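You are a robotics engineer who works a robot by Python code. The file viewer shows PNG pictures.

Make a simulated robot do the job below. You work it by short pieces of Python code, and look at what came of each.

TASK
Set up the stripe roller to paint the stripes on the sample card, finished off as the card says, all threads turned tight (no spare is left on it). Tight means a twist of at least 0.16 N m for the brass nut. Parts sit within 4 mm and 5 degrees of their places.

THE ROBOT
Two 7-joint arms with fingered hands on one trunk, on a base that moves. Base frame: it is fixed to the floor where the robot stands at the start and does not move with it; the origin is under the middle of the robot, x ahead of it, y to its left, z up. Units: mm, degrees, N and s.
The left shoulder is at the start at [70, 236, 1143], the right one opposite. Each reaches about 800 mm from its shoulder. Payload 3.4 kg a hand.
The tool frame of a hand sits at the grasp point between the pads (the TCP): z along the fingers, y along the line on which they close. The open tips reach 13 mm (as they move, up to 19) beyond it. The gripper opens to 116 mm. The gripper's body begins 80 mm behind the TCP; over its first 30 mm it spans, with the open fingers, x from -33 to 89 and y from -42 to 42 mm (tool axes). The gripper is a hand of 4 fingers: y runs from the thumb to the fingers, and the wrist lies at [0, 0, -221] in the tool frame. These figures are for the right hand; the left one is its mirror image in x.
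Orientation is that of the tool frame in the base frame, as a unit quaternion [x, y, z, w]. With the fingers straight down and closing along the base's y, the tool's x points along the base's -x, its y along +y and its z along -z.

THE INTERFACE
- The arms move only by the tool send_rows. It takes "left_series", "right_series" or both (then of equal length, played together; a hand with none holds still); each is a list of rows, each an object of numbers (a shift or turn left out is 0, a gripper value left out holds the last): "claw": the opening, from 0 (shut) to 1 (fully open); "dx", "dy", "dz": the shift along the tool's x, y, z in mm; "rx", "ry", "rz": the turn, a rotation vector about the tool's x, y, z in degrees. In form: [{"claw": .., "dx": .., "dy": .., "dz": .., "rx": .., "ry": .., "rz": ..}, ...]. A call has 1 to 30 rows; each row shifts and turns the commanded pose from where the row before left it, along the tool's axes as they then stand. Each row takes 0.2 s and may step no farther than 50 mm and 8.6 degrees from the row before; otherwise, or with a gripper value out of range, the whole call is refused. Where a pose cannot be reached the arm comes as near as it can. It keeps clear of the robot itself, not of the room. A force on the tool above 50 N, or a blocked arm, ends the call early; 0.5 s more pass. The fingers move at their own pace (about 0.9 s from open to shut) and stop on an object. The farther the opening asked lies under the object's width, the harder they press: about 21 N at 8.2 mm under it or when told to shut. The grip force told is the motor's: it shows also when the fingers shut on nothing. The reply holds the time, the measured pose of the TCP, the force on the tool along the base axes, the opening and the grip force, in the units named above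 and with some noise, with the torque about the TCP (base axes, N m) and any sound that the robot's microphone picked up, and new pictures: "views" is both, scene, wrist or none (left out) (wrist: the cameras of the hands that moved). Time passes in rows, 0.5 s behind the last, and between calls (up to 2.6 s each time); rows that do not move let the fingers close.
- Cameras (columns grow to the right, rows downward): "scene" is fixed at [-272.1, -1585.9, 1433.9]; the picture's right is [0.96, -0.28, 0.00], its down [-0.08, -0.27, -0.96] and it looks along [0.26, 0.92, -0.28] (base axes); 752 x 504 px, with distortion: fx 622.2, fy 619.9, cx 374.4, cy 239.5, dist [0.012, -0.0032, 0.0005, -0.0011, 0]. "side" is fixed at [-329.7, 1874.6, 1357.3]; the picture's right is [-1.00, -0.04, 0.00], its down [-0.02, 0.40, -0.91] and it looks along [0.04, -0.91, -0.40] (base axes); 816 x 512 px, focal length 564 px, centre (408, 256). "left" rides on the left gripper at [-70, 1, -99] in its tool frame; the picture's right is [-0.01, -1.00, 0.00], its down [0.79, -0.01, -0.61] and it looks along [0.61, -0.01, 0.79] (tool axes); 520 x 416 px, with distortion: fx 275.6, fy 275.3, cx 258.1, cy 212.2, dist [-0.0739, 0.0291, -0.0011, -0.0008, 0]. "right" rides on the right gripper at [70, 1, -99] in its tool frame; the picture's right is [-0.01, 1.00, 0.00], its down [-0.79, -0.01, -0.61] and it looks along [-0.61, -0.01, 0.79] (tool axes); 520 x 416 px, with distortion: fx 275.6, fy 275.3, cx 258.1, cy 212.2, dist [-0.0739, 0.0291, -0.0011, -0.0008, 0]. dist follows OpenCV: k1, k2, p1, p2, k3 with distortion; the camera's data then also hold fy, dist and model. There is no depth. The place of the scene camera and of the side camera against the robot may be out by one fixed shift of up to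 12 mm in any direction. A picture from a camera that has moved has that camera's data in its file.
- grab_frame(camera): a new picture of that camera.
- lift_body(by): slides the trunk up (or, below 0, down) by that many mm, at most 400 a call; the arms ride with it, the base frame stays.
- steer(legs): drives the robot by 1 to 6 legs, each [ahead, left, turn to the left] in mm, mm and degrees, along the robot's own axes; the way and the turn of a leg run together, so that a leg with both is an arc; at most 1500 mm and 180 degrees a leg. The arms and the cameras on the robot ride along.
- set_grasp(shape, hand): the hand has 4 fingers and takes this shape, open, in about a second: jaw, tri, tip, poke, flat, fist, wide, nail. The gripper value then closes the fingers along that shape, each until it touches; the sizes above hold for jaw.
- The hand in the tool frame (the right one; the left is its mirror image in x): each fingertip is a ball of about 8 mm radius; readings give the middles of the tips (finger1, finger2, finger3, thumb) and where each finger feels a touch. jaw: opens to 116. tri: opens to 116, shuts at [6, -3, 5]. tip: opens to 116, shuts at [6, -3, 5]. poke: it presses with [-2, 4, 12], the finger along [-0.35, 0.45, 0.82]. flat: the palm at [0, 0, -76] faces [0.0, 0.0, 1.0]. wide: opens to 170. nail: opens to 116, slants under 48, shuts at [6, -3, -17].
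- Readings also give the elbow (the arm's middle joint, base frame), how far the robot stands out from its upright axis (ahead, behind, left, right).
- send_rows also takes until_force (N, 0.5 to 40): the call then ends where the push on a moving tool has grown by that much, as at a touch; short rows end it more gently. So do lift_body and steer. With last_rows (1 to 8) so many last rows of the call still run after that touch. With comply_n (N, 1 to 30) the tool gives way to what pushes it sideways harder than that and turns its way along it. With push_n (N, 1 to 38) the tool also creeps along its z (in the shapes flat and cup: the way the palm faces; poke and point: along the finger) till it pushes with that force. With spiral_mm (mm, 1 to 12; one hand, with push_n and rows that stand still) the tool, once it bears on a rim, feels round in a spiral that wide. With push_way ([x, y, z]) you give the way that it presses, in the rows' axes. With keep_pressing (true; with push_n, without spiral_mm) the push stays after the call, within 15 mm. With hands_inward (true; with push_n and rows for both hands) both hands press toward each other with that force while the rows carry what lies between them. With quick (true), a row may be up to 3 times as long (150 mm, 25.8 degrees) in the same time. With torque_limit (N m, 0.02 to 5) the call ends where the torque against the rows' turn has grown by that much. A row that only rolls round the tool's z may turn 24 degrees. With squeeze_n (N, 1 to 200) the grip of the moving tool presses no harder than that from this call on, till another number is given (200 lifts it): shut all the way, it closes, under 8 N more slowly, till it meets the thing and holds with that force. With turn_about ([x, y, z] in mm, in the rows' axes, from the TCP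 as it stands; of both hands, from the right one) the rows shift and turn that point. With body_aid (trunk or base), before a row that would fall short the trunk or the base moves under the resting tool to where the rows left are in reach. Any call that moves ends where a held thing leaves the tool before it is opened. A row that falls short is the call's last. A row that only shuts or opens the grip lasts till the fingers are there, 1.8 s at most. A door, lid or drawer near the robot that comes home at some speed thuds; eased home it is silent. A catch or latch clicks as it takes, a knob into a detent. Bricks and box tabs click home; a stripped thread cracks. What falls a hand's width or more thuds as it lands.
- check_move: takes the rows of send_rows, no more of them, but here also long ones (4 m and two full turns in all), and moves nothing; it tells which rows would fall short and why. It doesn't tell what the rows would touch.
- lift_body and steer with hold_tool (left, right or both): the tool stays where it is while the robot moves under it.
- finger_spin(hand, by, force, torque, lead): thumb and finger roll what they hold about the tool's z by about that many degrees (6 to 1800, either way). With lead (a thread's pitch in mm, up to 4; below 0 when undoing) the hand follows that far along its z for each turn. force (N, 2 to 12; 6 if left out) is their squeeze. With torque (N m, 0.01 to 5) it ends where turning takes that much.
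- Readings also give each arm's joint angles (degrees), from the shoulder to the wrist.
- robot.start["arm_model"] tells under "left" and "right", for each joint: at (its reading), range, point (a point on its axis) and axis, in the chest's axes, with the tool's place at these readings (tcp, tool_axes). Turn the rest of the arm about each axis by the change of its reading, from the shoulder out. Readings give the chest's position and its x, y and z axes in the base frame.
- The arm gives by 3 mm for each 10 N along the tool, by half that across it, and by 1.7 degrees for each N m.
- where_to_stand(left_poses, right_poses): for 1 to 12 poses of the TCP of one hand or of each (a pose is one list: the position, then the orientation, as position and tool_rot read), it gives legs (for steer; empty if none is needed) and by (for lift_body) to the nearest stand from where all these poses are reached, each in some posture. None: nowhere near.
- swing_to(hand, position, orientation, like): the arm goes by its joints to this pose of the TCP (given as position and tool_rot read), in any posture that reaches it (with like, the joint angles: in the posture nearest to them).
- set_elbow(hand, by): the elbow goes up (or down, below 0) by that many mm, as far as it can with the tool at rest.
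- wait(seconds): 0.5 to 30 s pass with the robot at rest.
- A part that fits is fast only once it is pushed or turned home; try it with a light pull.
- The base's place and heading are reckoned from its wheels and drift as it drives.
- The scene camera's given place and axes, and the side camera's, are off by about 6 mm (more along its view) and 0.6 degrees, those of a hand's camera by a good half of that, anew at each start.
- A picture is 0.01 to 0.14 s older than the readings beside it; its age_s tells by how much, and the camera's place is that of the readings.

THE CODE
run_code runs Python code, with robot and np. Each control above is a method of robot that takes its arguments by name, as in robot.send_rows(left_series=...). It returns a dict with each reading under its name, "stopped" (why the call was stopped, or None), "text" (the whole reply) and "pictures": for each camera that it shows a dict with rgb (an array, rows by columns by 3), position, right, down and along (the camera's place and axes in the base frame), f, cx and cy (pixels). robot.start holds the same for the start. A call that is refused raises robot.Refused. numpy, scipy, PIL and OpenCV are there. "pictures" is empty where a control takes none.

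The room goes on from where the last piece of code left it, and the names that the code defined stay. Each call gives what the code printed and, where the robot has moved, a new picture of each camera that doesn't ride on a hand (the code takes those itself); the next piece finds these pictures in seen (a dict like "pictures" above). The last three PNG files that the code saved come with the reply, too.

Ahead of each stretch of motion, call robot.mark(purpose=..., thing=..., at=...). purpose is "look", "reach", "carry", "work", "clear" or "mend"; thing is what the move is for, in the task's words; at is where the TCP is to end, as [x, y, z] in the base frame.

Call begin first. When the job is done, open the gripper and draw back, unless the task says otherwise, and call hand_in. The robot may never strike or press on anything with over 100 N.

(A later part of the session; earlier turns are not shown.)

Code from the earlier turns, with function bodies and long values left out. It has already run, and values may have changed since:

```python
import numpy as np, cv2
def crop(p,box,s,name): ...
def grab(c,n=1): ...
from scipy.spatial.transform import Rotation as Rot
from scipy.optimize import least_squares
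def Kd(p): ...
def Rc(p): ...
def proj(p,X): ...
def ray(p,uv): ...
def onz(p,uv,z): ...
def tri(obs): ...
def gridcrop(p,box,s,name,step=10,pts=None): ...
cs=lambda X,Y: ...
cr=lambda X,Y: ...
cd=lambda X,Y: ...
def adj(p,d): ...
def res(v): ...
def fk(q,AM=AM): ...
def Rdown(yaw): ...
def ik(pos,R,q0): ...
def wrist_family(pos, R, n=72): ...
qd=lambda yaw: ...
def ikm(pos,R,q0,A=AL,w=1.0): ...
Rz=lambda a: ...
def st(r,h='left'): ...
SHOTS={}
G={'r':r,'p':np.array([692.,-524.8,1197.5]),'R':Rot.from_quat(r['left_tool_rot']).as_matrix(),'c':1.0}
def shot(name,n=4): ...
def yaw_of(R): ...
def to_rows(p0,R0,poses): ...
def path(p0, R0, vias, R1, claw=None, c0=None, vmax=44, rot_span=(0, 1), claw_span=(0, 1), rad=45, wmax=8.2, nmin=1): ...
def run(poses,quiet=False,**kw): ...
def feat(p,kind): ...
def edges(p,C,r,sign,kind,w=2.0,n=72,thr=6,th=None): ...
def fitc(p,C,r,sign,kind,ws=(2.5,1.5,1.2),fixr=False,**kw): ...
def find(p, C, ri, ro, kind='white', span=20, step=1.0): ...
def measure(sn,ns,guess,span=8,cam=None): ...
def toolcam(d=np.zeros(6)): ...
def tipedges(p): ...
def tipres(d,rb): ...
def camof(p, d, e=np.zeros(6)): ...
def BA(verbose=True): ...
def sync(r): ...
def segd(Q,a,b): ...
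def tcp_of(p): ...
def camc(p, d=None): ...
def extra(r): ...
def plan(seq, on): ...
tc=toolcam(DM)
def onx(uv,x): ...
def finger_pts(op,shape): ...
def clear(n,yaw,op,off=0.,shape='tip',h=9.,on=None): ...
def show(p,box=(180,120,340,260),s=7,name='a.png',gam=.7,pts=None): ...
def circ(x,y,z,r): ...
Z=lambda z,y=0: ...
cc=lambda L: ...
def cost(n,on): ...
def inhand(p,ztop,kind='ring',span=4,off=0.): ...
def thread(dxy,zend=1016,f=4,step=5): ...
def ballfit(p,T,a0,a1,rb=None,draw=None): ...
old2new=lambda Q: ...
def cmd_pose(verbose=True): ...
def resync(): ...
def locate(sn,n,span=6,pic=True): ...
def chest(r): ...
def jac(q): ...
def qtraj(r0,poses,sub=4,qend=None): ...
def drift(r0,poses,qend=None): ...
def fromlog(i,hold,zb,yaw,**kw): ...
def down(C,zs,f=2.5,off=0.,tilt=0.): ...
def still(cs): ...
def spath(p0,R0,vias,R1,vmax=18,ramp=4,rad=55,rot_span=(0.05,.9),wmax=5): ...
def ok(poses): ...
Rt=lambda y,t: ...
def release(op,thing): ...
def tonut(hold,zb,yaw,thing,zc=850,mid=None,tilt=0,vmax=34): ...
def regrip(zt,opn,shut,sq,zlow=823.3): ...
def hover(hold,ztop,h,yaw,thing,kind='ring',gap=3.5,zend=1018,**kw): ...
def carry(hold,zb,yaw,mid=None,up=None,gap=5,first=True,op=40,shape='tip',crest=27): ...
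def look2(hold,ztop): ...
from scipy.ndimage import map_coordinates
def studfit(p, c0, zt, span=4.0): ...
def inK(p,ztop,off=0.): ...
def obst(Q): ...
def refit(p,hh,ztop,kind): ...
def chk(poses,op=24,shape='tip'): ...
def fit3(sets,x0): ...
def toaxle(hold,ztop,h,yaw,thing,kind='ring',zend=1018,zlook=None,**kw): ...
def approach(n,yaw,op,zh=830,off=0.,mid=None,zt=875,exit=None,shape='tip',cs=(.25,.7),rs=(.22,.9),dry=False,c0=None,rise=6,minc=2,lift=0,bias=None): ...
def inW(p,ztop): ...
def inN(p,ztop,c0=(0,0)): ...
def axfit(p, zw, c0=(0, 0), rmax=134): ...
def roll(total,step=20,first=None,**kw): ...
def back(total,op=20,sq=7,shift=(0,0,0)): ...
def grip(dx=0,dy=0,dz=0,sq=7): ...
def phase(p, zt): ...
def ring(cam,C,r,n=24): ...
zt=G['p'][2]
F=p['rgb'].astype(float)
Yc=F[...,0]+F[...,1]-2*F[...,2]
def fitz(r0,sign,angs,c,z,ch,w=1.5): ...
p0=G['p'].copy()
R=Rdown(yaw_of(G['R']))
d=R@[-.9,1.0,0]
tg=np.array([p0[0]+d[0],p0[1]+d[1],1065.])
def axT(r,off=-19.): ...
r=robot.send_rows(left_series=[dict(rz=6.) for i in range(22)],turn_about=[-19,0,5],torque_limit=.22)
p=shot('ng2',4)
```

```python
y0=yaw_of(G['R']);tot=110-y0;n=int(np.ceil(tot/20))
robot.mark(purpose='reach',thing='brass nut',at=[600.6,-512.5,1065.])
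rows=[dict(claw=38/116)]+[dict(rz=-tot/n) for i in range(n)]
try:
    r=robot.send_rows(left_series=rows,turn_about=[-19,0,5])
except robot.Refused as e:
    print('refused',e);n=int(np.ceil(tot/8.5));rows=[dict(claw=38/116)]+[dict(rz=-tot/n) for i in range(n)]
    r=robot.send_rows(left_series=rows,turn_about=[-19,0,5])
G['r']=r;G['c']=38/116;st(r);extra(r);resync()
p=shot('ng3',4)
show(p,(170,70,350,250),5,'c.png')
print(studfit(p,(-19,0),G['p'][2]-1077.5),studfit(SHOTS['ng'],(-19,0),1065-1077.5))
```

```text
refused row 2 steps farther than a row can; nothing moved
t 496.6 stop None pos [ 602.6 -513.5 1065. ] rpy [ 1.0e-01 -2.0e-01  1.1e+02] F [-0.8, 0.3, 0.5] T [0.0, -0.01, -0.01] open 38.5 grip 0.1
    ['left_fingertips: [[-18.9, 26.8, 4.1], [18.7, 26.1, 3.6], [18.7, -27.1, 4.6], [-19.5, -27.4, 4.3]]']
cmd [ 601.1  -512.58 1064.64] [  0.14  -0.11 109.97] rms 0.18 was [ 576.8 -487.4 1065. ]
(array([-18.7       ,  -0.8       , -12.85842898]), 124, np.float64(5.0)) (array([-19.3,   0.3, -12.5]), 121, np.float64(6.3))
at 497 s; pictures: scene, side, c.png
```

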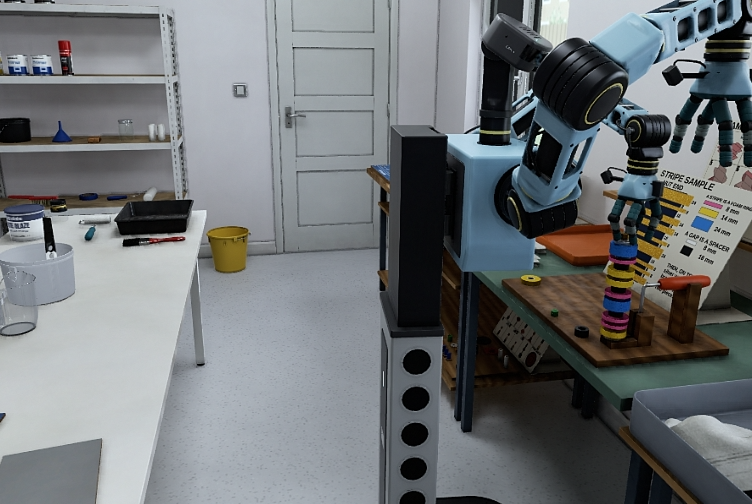

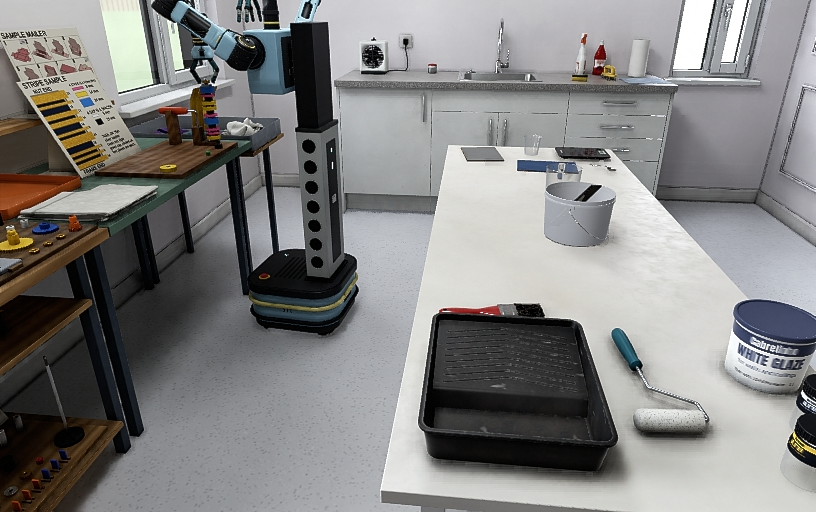

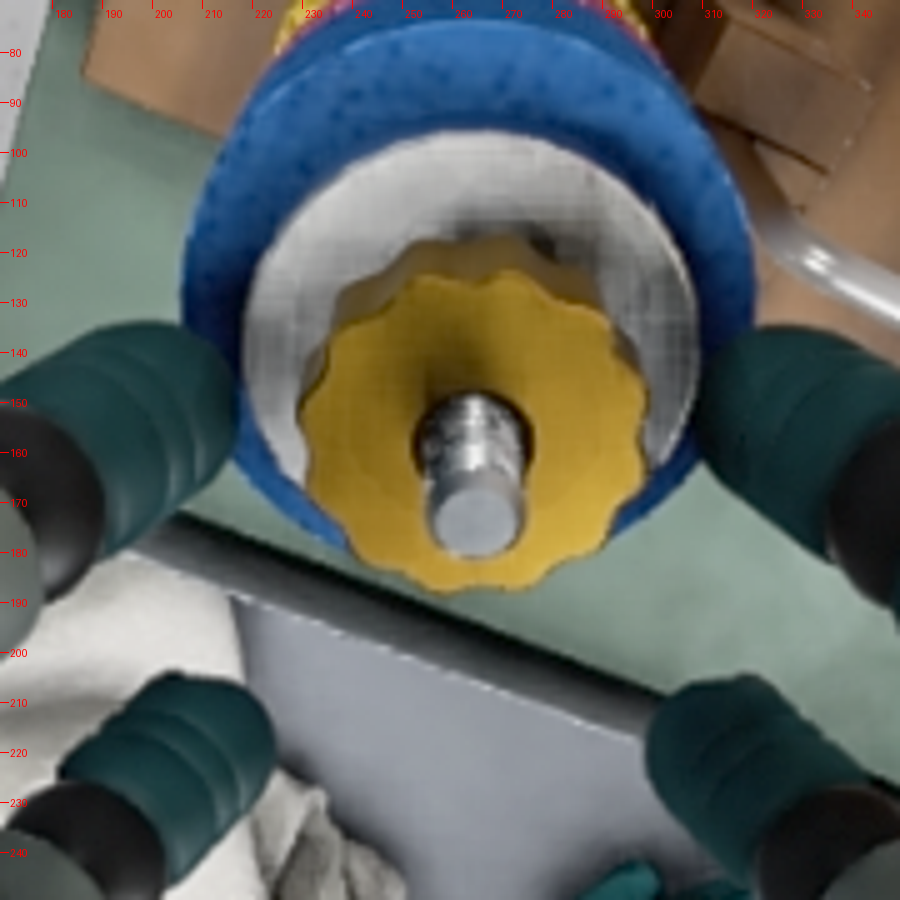

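```python
def lobes(p,c0,z=0.):
    F=p['rgb'].astype(float);Yc=(F[...,0]+F[...,1]-2*F[...,2])/(F.sum(2)+30);E=[]
    for a in np.radians(np.arange(-62,63,1.5)):
        rr=14+np.linspace(-2.5,2.5,51);P=np.c_[c0[0]+rr*np.cos(a),c0[1]+rr*np.sin(a),z+0*rr];uv=proj(tc,P)
        v=map_coordinates(Yc,[uv[:,1],uv[:,0]],order=1);g=-np.convolve(np.gradient(v),np.ones(5)/5,'same');k=np.argmax(g[3:-3])+3;E.append(P[k,:2])
    E=np.array(E)
    def res(v):
        d=E-v[:2];t=np.arctan2(d[:,1],d[:,0]);return np.linalg.norm(d,axis=1)-14.1-v[2]*np.cos(12*t)-v[3]*np.sin(12*t)
    s=least_squares(res,[*c0,0,0],loss='cauchy',f_scale=.2);v=s.x
    return v[:2].round(2),round(float(np.degrees(np.arctan2(v[3],v[2]))/12%30),1),round(float(np.hypot(v[2],v[3])),2),round(float(np.std(s.fun)),2)
print('ng',lobes(SHOTS['ng'],(-19.3,.3)),'ng2',lobes(SHOTS['ng2'],(-24,-.5)),'ng3',lobes(SHOTS['ng3'],(-18.7,-.8)))
robot.mark(purpose='work',thing='brass nut',at=[*map(float,G['p'])])
r=robot.send_rows(left_series=[dict(dy=-.6,dz=.3,claw=30/116),dict(claw=6/116)],squeeze_n=24);G['r']=r;G['c']=6/116;st(r);extra(r);print('axis torque',axT(r))
p=shot('ng4',3);print(lobes(p,(-19,0)))
r=robot.send_rows(left_series=[dict(rz=4.) for i in range(6)],turn_about=[-19,0,5],torque_limit=.28);G['r']=r;st(r);extra(r);print('axis torque',axT(r),'q7',r['left_joint angles'][6]);resync()
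p=shot('ng5',4);print(lobes(p,(-19,0)))
show(p,(170,70,350,250),5,'c.png')
```

```text
ng (array([-19.43,   0.39]), 8.0, 0.47, 0.23) ng2 (array([-24.97,  -1.  ]), 1.4, 0.42, 0.26) ng3 (array([-18.37,  -0.91]), 10.7, 0.49, 0.13)
t 497.9 stop None pos [ 603.  -513.4 1064.8] rpy [ 1.0e-01 -2.0e-01  1.1e+02] F [0.6, -0.6, -0.4] T [0.0, 0.01, -0.01] open 24.0 grip 21.5
    ['left_fingertips: [[-19.3, 19.0, 4.2], [18.4, 5.9, -0.5], [19.6, -6.1, 0.1], [-19.9, -18.7, 3.1]]', 'left_touch: [[-19.0, 14.1, 4.0], -, -, [-18.8, -15.0, 3.3]]']
axis torque -0.003
(array([-18.24,  -0.39]), 10.5, 0.52, 0.24)
t 500.5 stop None pos [ 593.  -512.  1064.6] rpy [ 0.2  0.1 86.1] F [0.4, 3.0, 0.2] T [0.01, 0.02, 0.07] open 22.3 grip 21.0
    ['left_fingertips: [[-18.6, 18.6, 4.1], [19.3, 4.5, -1.4], [19.3, -5.7, 1.1], [-19.0, -18.4, 4.1]]', 'left_touch: [[-17.7, 13.2, 4.8], -, -, [-17.8, -13.3, 4.2]]']
axis torque 0.074 q7 88.8
cmd [ 593.86 -513.32 1064.37] [ 0.1  -0.12 85.86] rms 0.11 was [ 601.1 -512.6 1064.6]
(array([-20.62,  -0.7 ]), 1.2, 0.53, 1.85)
at 501 s; pictures: scene, side, c.png
```

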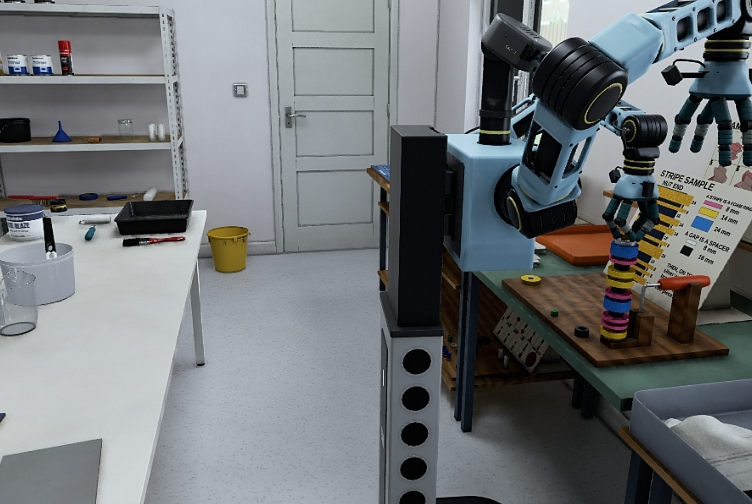

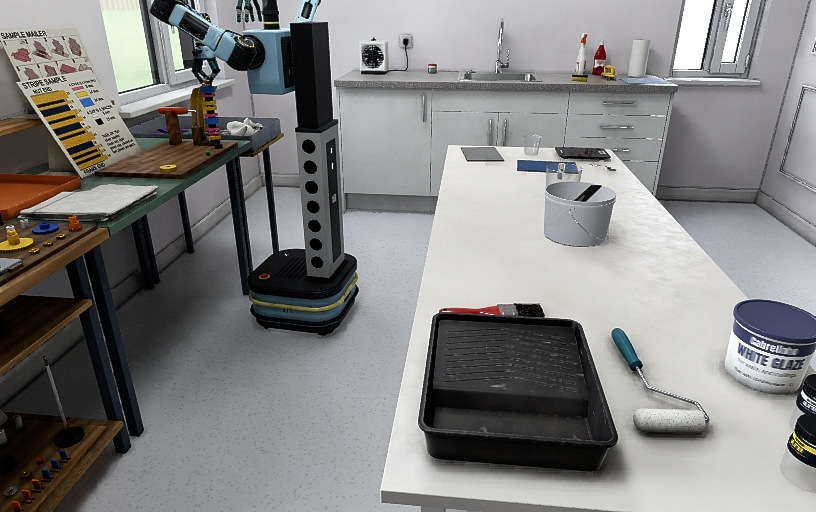

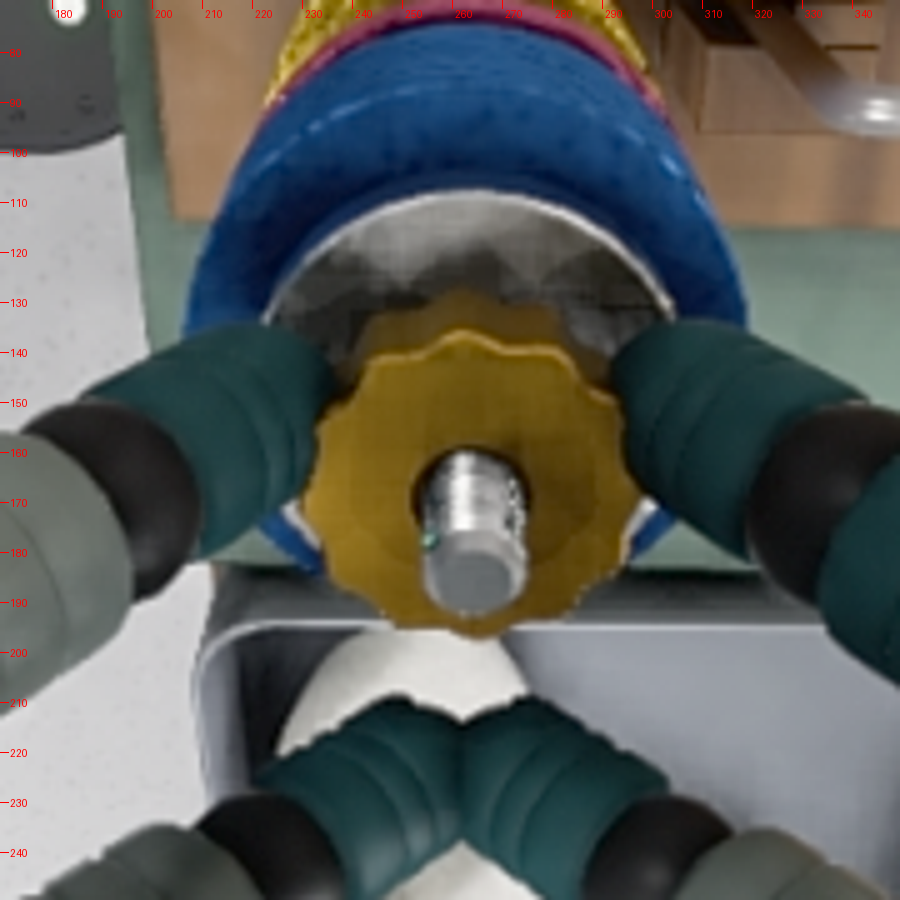

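```python
print(lobes(SHOTS['ng5'],(-14,-.7)))
r=robot.wait(seconds=.5);G['r']=r;st(r);extra(r);print(axT(r,-14))
p=shot('ng6',3);print(lobes(p,(-14,-.7)))
show(p,(170,70,350,250),5,'c.png')
print([ (k,np.round(SHOTS[k]['tips'],1).tolist(),np.round(SHOTS[k]['tp'],1)) for k in ('nutg','nuth4','nuts1','nuts2','nuts3','nuts4','nutg5','nuts5','nuts6')])
```

```text
(array([-14.25,  -0.68]), 25.8, 0.48, 0.27)
t 501.0 stop None pos [ 593.  -512.  1064.6] rpy [ 0.2  0.1 86.1] F [1.1, 3.6, -0.6] T [0.0, -0.03, 0.1] open 22.3 grip 20.7
    ['left_fingertips: [[-18.6, 18.6, 4.1], [19.3, 4.5, -1.4], [19.3, -5.7, 1.1], [-19.0, -18.4, 4.1]]', 'left_touch: [[-18.0, 12.8, 4.2], -, -, [-18.1, -13.9, 4.1]]']
0.112
(array([-14.27,  -0.65]), 25.6, 0.49, 0.27)
[('nutg', [[-18.8, 10.3, 4.2], [18.8, 7.1, 4.0], [18.7, -7.2, 4.3], [-18.3, -6.0, 3.9]], array([ 690.3, -352. ,  813.5])), ('nuth4', [[-19.9, 10.2, 3.4], [19.1, 5.5, 3.6], [19.0, -5.2, 3.0], [-20.0, -4.1, 3.2]], array([ 596.1, -493.9, 1069.3])), ('nuts1', [[-19.9, 10.2, 3.4], [19.2, 4.2, 2.8], [19.0, -5.2, 3.0], [-20.0, -4.1, 3.2]], array([ 595.8, -494.6, 1069. ])), ('nuts2', [[-19.2, 9.4, 3.2], [18.9, 7.8, 2.2], [19.2, -9.2, 2.6], [-19.4, -8.8, 1.4]], array([ 595.3, -496.3, 1066.2])), ('nuts3', [[-19.1, 7.3, 4.3], [19.3, 8.3, 4.5], [19.1, -7.7, 3.2], [-20.2, -6.7, 2.9]], array([ 595.5, -495.1, 1064. ])), ('nuts4', [[-19.1, 4.7, 2.5], [19.4, 3.2, 2.2], [18.8, -6.3, 1.9], [-20.1, -3.9, 0.7]], array([ 596.8, -495. , 1063. ])), ('nutg5', [[-19.7, 11.1, 4.3], [19.0, 9.8, 4.1], [19.7, -10.1, 4.4], [-19.0, -9.6, 4.0]], array([ 596.7, -495.4, 1064.6])), ('nuts5', [[-19.0, 7.2, 4.4], [19.3, 3.5, 2.4], [19.4, -5.8, 4.1], [-20.5, -1.0, 1.4]], array([ 596.3, -495.6, 1064.3])), ('nuts6', [[-19.3, 8.8, 5.5], [18.4, -0.5, 0.6], [19.4, -5.8, 4.1],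 [-19.8, 3.0, 1.0]], array([ 593.9, -499.9, 1070.1]))]
at 501 s; pictures: scene, side, c.png
```

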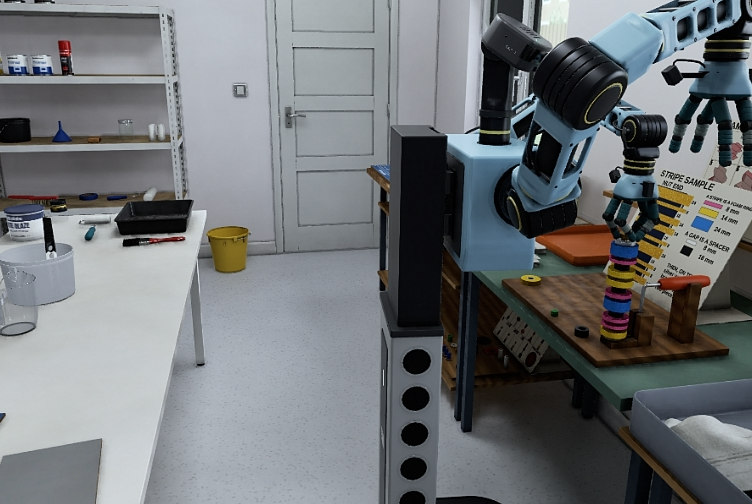

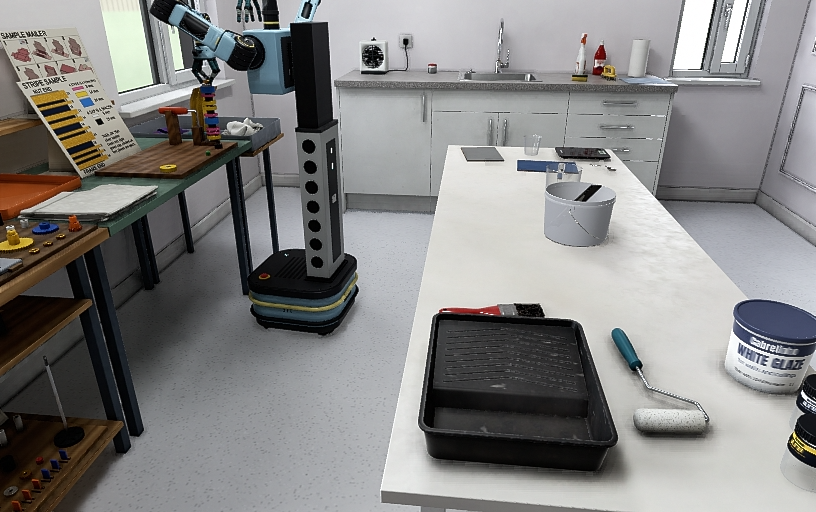

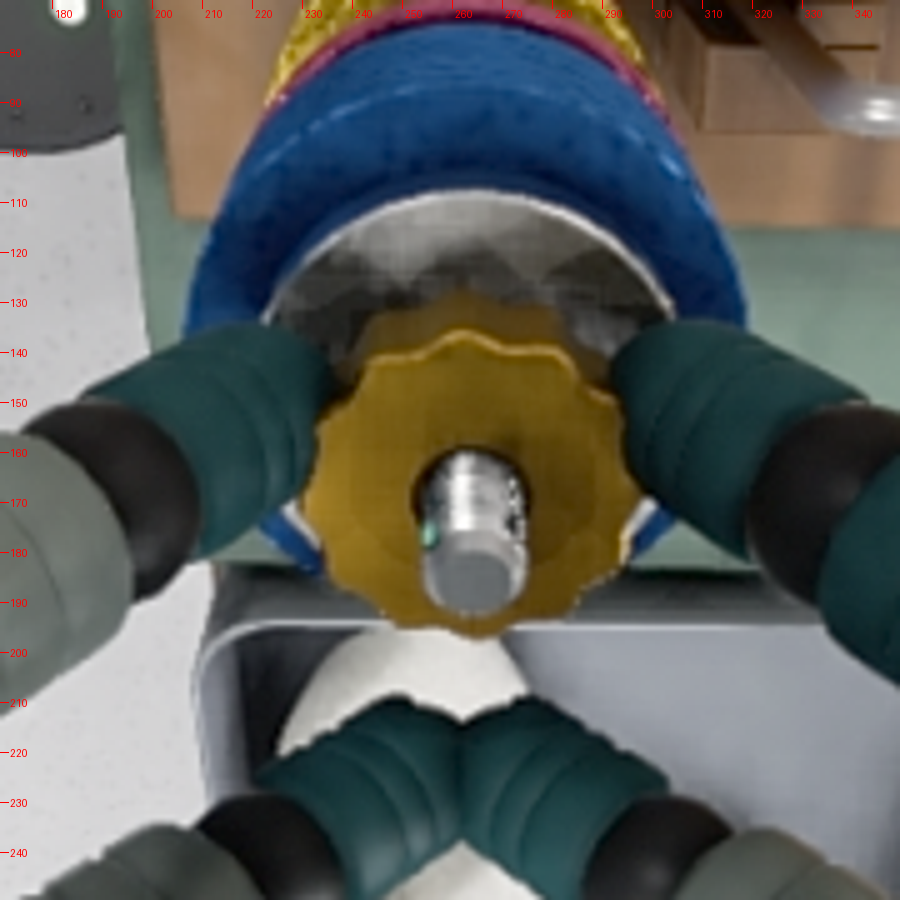

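```python
robot.mark(purpose='reach',thing='brass nut',at=[*map(float,G['p']+G['R']@[3.6,-.4,0])])
r=robot.send_rows(left_series=[dict(claw=33/116),dict(dx=2.,dy=-.2),dict(dx=1.6,dy=-.2)]);G['r']=r;G['c']=33/116;st(r);extra(r);resync()
p=shot('ng7',4);print(lobes(p,(-19,-.3)))
show(p,(170,70,350,250),5,'c.png')
```

```text
t 503.2 stop None pos [ 593.4 -516.1 1065.9] rpy [ 0.2  0.1 86.1] F [0.7, 1.0, -0.4] T [0.01, -0.03, -0.01] open 32.1 grip 0.1
    ['left_fingertips: [[-19.1, 23.4, 3.5], [18.5, 23.9, 5.4], [18.1, -23.6, 4.9], [-19.2, -24.1, 4.6]]']
cmd [ 593.59 -517.49 1064.11] [ 4.000e-02 -8.000e-02  8.592e+01] rms 0.1 was [ 593.9 -513.3 1064.4]
(array([-20.59,  -0.95]), 23.5, 0.47, 0.36)
at 503 s; pictures: scene, side, c.png
```

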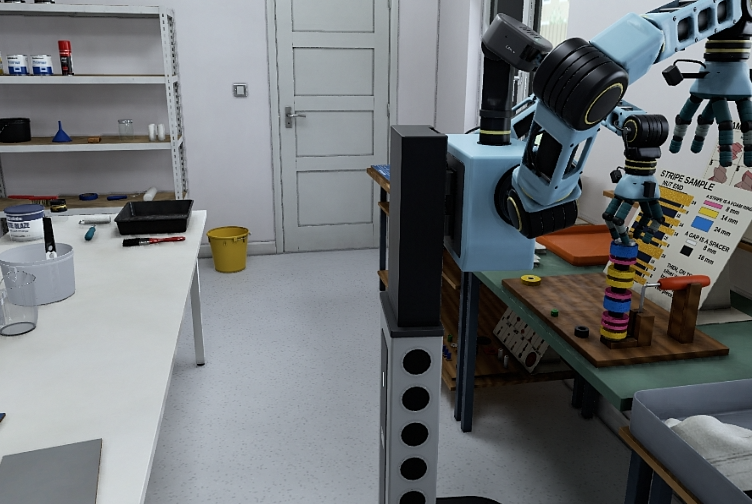

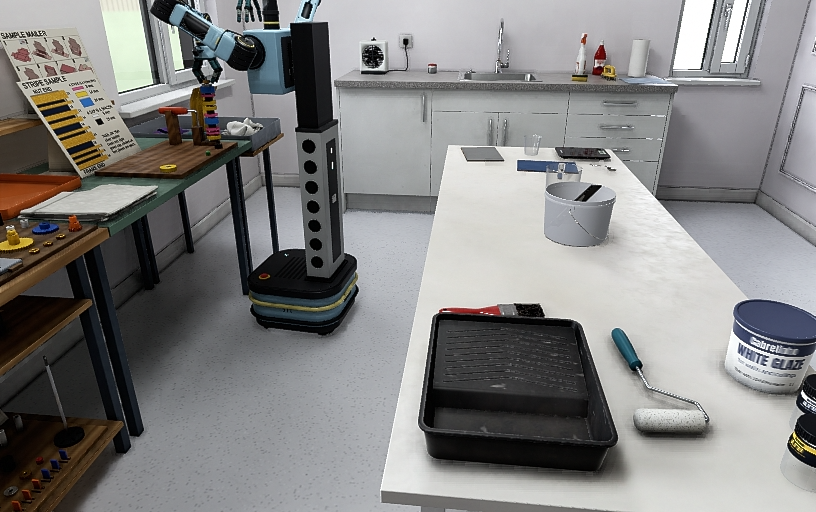

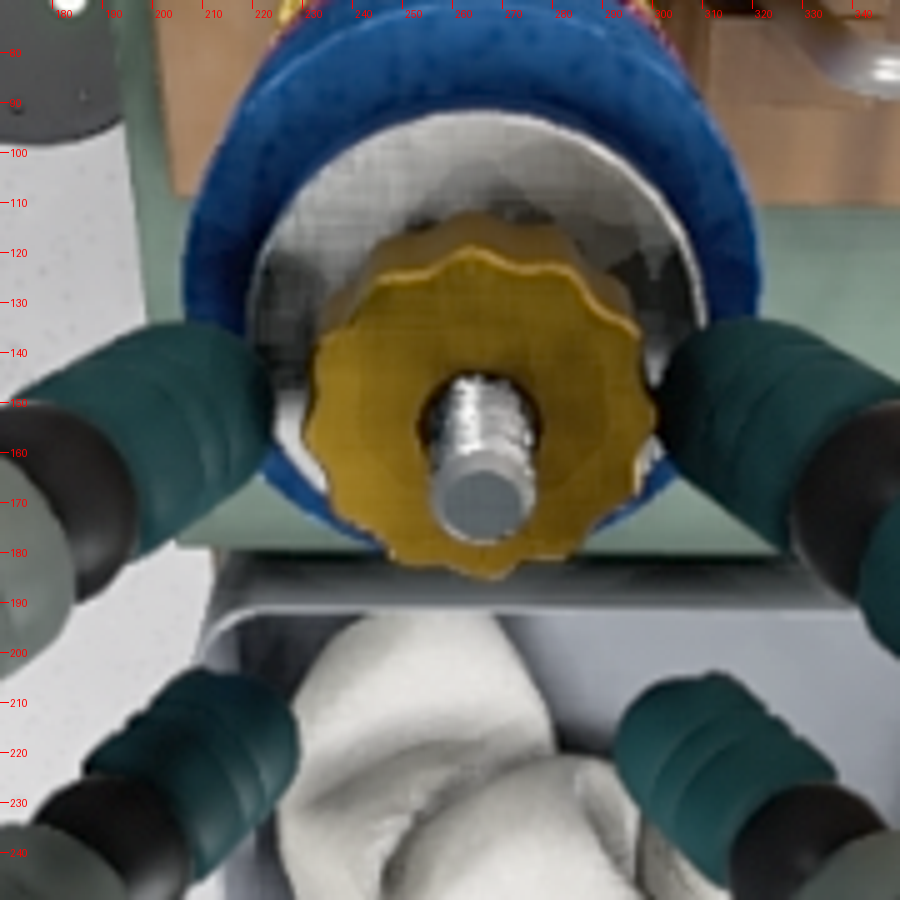

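```python
robot.mark(purpose='work',thing='brass nut',at=[*map(float,G['p'])])
r=robot.send_rows(left_series=[dict(dx=-.7,dy=-.7,dz=.5,claw=29/116),dict(claw=6/116)],squeeze_n=24);G['r']=r;G['c']=6/116;st(r);extra(r);print('axis torque',axT(r))
p=shot('ng8',3);l0=lobes(p,(-19.5,0));print(l0)
r=robot.send_rows(left_series=[dict(rz=2.) for i in range(6)],turn_about=[float(l0[0][0]),float(l0[0][1]),5],torque_limit=.2);G['r']=r;st(r);extra(r);print('axis torque',axT(r),'q7',r['left_joint angles'][6]);resync()
p=shot('ng9',4);print(lobes(p,(-19,0)))
show(p,(170,70,350,250),5,'c.png')
```

```text
t 504.6 stop None pos [ 593.4 -516.7 1064.4] rpy [ 0.2  0.3 86.1] F [0.7, -1.1, 0.0] T [-0.02, -0.02, 0.01] open 22.8 grip 10.2
    ['left_fingertips: [[-19.3, 19.6, 4.1], [19.6, 6.1, -0.5], [18.7, -6.6, -0.7], [-18.9, -18.6, 4.1]]', 'left_touch: [[-19.6, 13.6, 4.1], -, -, [-20.0, -13.8, 4.2]]']
axis torque 0.025
(array([-20.98,   2.19]), 2.8, 0.5, 1.26)
t 506.7 stop None pos [ 588.4 -520.7 1064.6] rpy [ 0.2  0.  73.9] F [-5.1, -11.6, 0.6] T [-0.07, 0.02, 0.15] open 19.6 grip 20.8
    ['left_fingertips: [[-19.1, 16.1, 2.5], [19.4, 5.2, 1.1], [19.0, -4.7, -0.5], [-16.5, -14.9, 3.3]]', 'left_touch: [[-21.2, 11.4, 2.1], -, -, [-19.8, -10.7, 2.6]]']
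axis torque 0.118 q7 78.3
cmd [ 590.41 -515.9  1064.26] [ 6.000e-02 -4.000e-02  7.392e+01] rms 0.12 was [ 593.6 -517.5 1064.1]
(array([-20.15,   1.63]), 23.1, 0.5, 1.34)
at 507 s; pictures: scene, side, c.png
```

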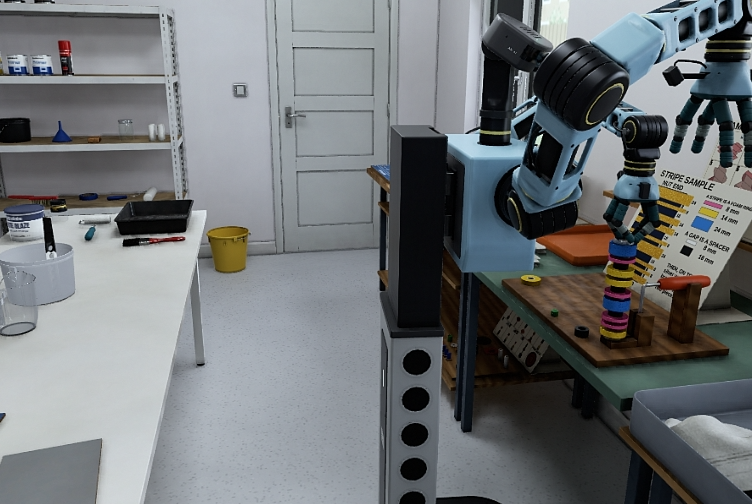

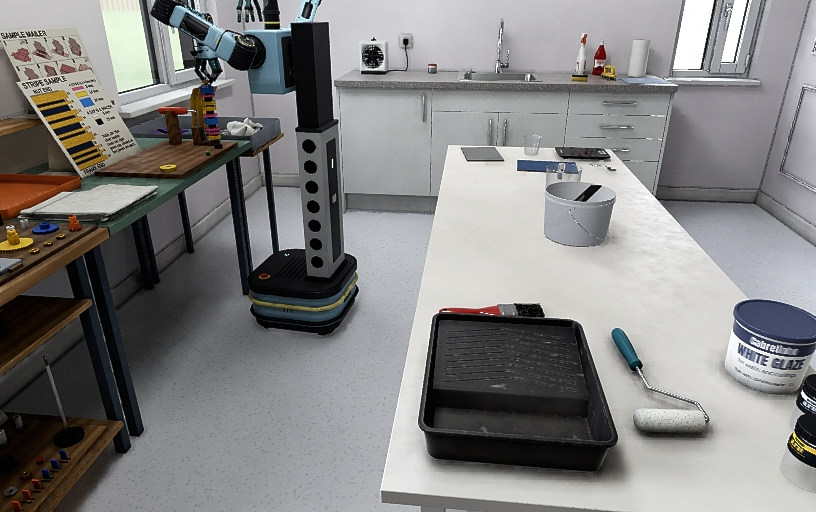

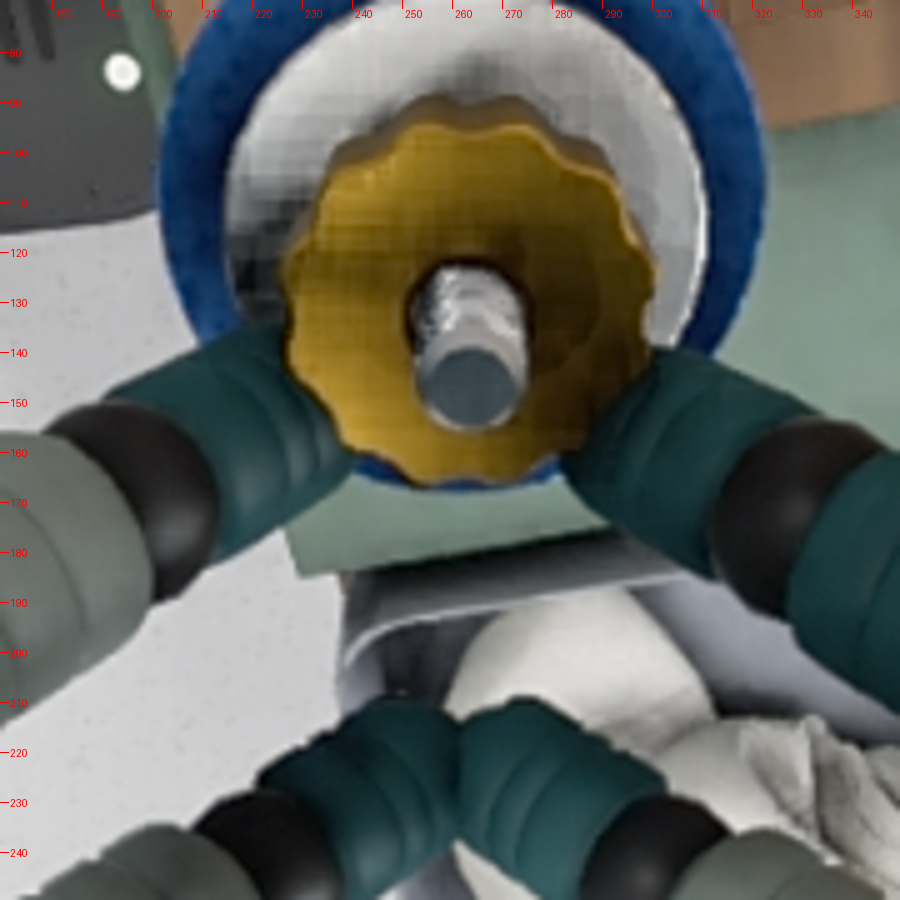

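```python
print(lobes(SHOTS['ng8'],(-22,0)),lobes(SHOTS['ng9'],(-30,0)))
robot.mark(purpose='mend',thing='brass nut',at=[*map(float,G['p']+G['R']@[-2.,0,0])])
r=robot.send_rows(left_series=[dict(claw=33/116),dict(dx=-1.),dict(dx=-1.)]);G['r']=r;G['c']=33/116;st(r);extra(r);resync()
p=shot('ng10',4)
def lobes2(p,z=0.):
    best=None
    for x0 in np.arange(-32,-10,1.5):
        for y0 in (-2,0,2):
            l=lobes(p,(x0,y0),z)
            if abs(l[2]-.48)<.12 and (best is None or l[3]<best[3]):best=l
    return best
print(lobes2(p),lobes2(SHOTS['ng8']),lobes2(SHOTS['ng9']))
show(p,(170,70,350,250),5,'c.png');show(SHOTS['ng8'],(170,70,350,250),5,'b.png')
gridcrop(grab('scene',4),(560,170,730,370),5,'a.png')
```

```text
(array([-24.02,  -0.16]), 25.8, 0.32, 0.16) (array([-29.17,   0.07]), 14.7, 0.41, 0.24)
t 508.8 stop None pos [ 590.8 -513.9 1064.5] rpy [ 0.3  0.  73.9] F [-0.3, -0.6, 0.0] T [0.01, 0.0, -0.01] open 33.1 grip 0.1
    ['left_fingertips: [[-18.5, 24.4, 5.0], [18.6, 23.7, 4.6], [20.0, -23.7, 4.1], [-18.9, -25.1, 4.8]]']
cmd [ 590.6  -513.79 1064.2 ] [7.000e-02 1.000e-02 7.393e+01] rms 0.11 was [ 590.4 -515.9 1064.3]
(array([-22.32,   0.95]), 13.0, 0.48, 0.19) (array([-24.04,  -0.13]), 25.9, 0.39, 0.19) (array([-29.17,   0.08]), 14.8, 0.43, 0.24)
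at 509 s; pictures: scene, side, c.png, b.png, a.png
```

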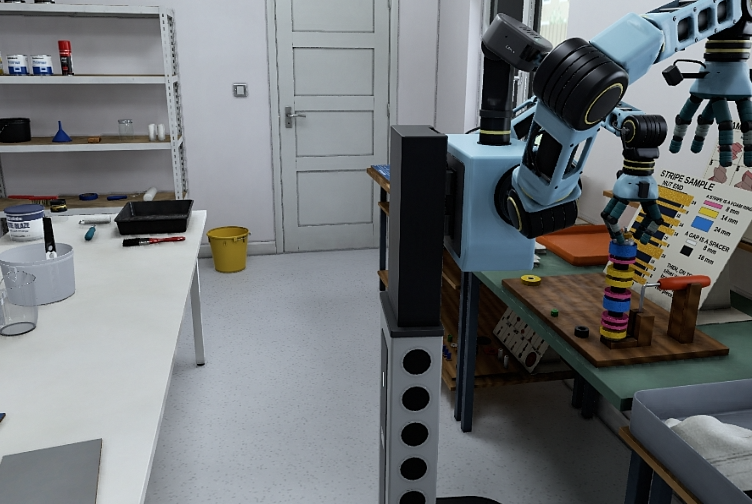

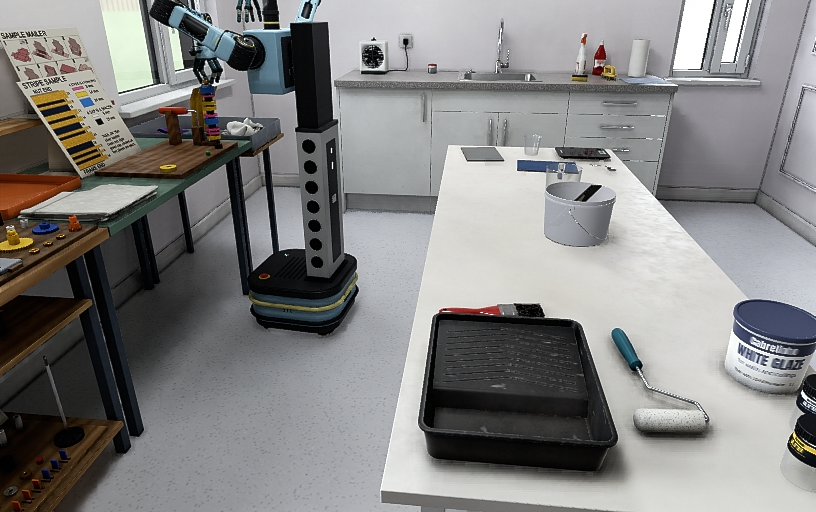

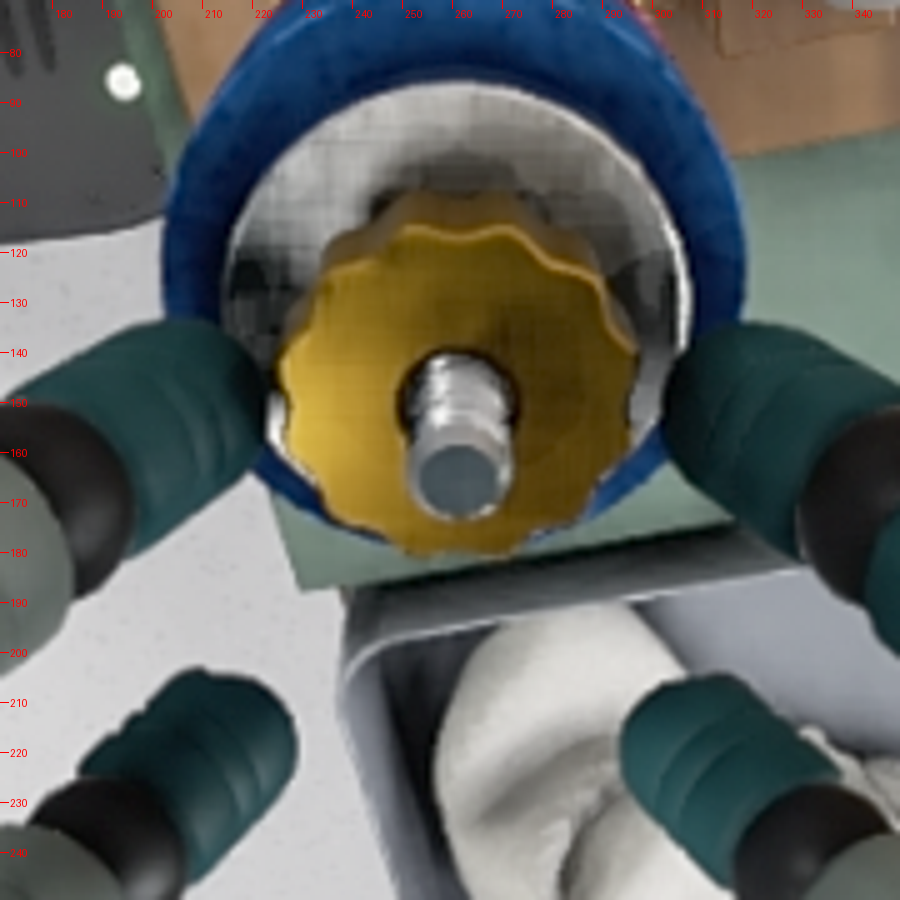

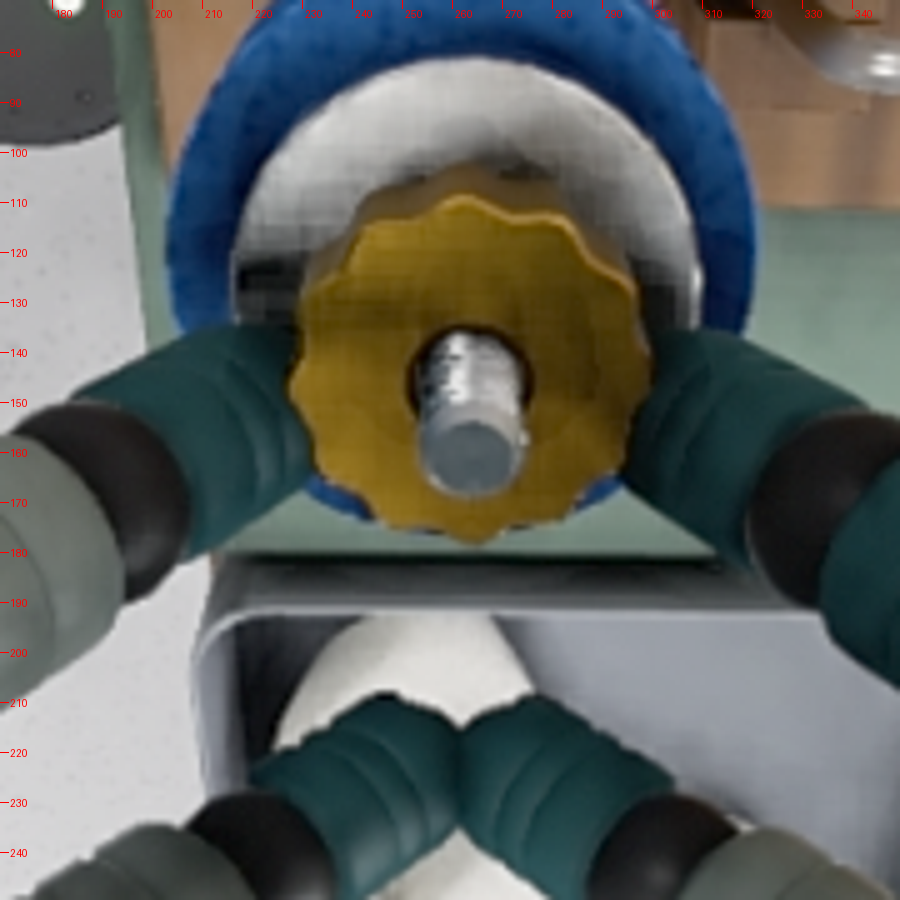

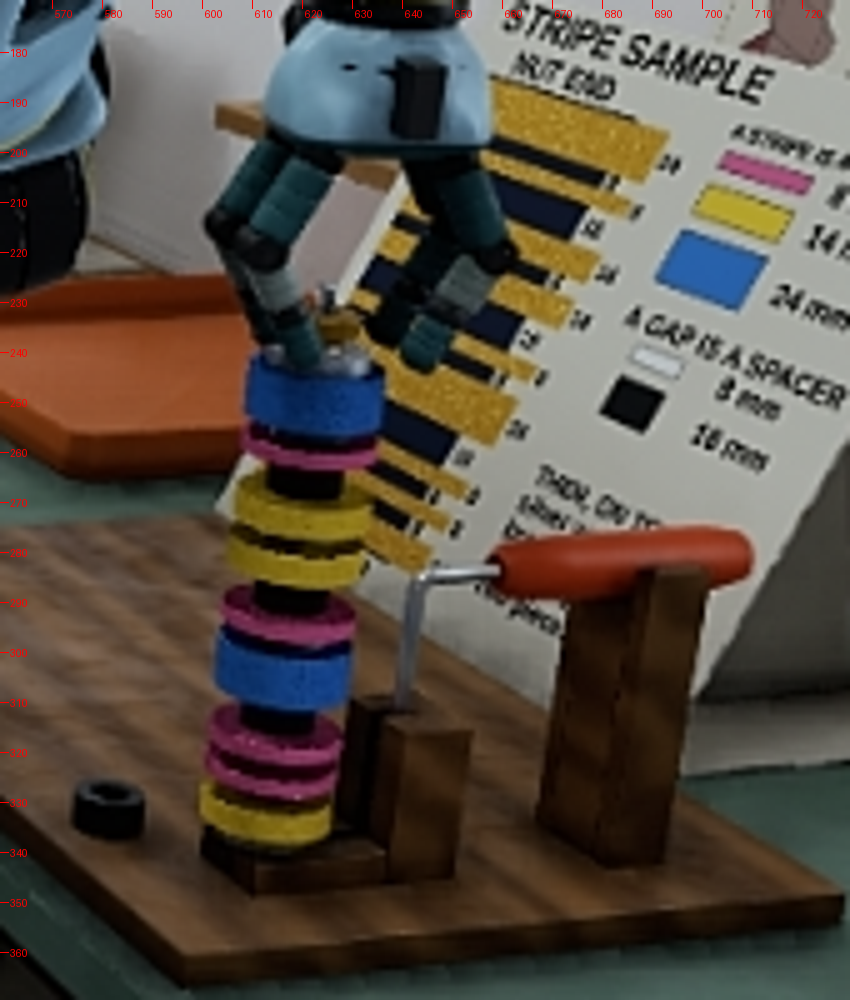

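```python
robot.mark(purpose='reach',thing='brass nut',at=[*map(float,G['p']+G['R']@[-3.1,1.1,0])])
r=robot.send_rows(left_series=[dict(dx=-1.6,dy=.6),dict(dx=-1.5,dy=.5)]);G['r']=r;st(r);resync()
p=shot('ng11',3);l=lobes2(p);print(l)
if abs(l[0][0]+19)<1.2 and abs(l[0][1]+.3)<1.5:
    r=robot.send_rows(left_series=[dict(claw=6/116),dict(),dict(),dict(),dict()],squeeze_n=24);G['r']=r;G['c']=6/116;st(r);extra(r);print('axis torque',axT(r))
    p=shot('ng12',3);print(lobes2(p))
show(p,(170,70,350,250),5,'c.png')
```

```text
t 509.7 stop None pos [ 589.2 -510.2 1063.3] rpy [ 0.3  0.  73.9] F [0.0, 0.0, -0.6] T [0.0, -0.01, 0.0] open 33.1 grip 0.0
cmd [ 590.42 -510.44 1063.84] [ 5.000e-02 -2.000e-02  7.394e+01] rms 0.12 was [ 590.6 -513.8 1064.2]
(array([-18.42,   0.14]), 12.2, 0.44, 0.3)
t 511.2 stop None pos [ 589.4 -510.1 1062.8] rpy [ 0.5 -0.1 73.7] F [1.6, -0.6, -0.9] T [-0.04, 0.05, 0.01] open 20.5 grip 20.9
    ['left_fingertips: [[-18.4, 19.8, 4.3], [18.0, 5.2, 0.3], [19.4, -5.3, 0.0], [-19.7, -19.9, 4.1]]', 'left_touch: [[-18.4, 14.3, 4.3], -, -, [-19.6, -14.4, 3.9]]']
axis torque 0.042
(array([-18.15,   0.5 ]), 13.3, 0.47, 0.29)
at 511 s; pictures: scene, side, c.png
```

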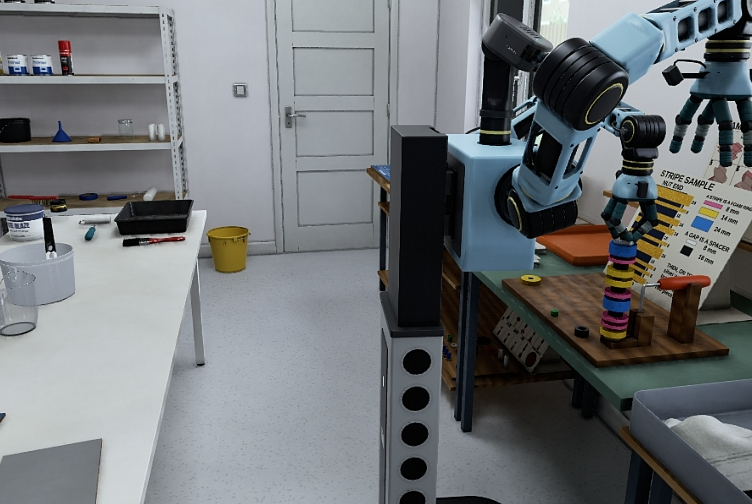

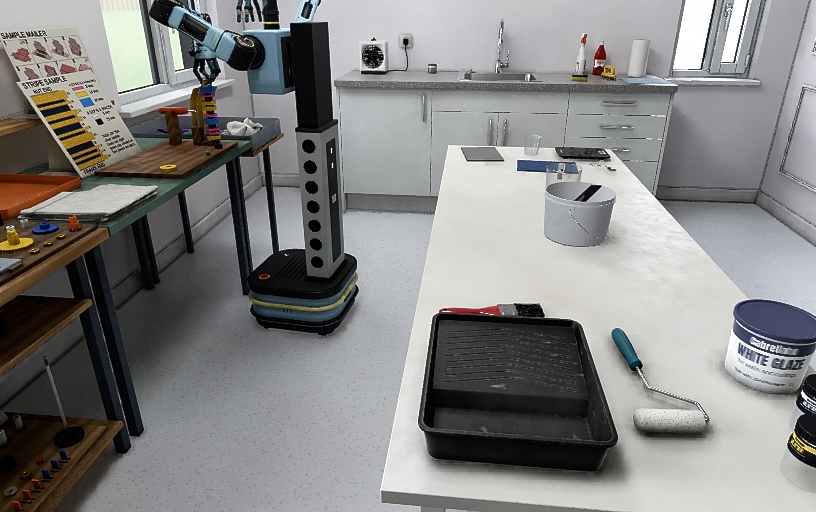

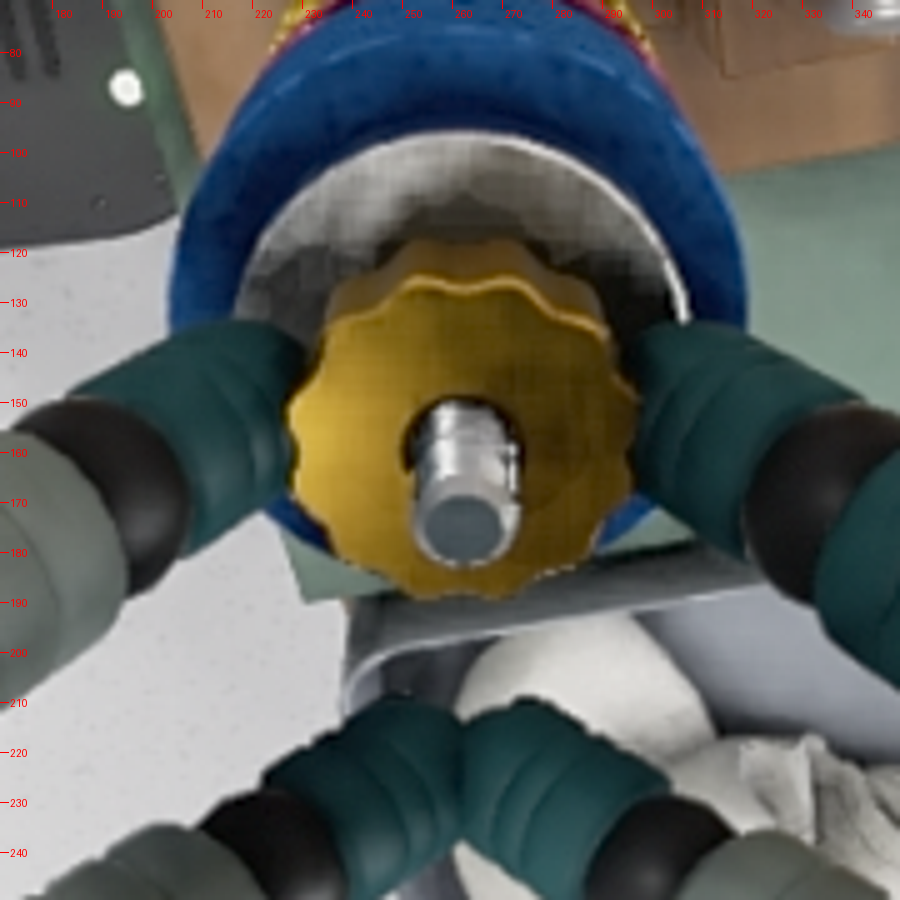

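```python
robot.mark(purpose='work',thing='brass nut',at=[*map(float,G['p'])])
def step(a=4.,dx=0.,dy=0.):
    r=robot.send_rows(left_series=[dict(rz=a/2,dx=dx/2,dy=dy/2),dict(rz=a/2,dx=dx/2,dy=dy/2),dict(),dict(),dict()],turn_about=[-19,0,5]);G['r']=r
    p=shot('nst',2);l=lobes2(p,r['left_position'][2]-1065)
    R=Rot.from_quat(r['left_tool_rot']).as_matrix();Ft=R.T@np.array(r['left_wrist_force'])
    T=axT(r,l[0][0]);print(r['stopped'],'yaw',round(yaw_of(R),1),'pos',r['left_position'],'Ftool',Ft.round(1),'Tz',r['left_ft_torque'][2],'Taxis',T,'grip',r['left_grasp_force'],'nut',l,'tips',r['left_fingertips'][0],r['left_fingertips'][3])
    return T,l,Ft
for i in range(3):
    T,l,Ft=step()
    if T>.22 or abs(l[0][0]+19)>2.2:break
resync();show(SHOTS['nst'],(170,70,350,250),5,'c.png')
```

```text
None yaw 70.2 pos [590.8, -510.2, 1062.9] Ftool [-0.7 -0.9 -0.2] Tz 0.14 Taxis 0.158 grip 21.1 nut (array([-19.88,   0.34]), 10.3, 0.46, 0.25) tips [-18.4, 19.8, 4.3] [-19.7, -19.9, 4.1]
None yaw 66.4 pos [587.8, -510.2, 1064.6] Ftool [-1.4 -0.4  0.2] Tz 0.26 Taxis 0.267 grip 21.8 nut (array([-18.34,   0.28]), 4.5, 0.37, 0.36) tips [-18.4, 19.8, 4.3] [-19.7, -19.9, 4.1]
cmd [ 587.85 -510.04 1063.78] [6.000e-02 1.000e-02 6.593e+01] rms 0.14 was [ 590.4 -510.4 1063.8]
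at 514 s; pictures: scene, side, c.png
```

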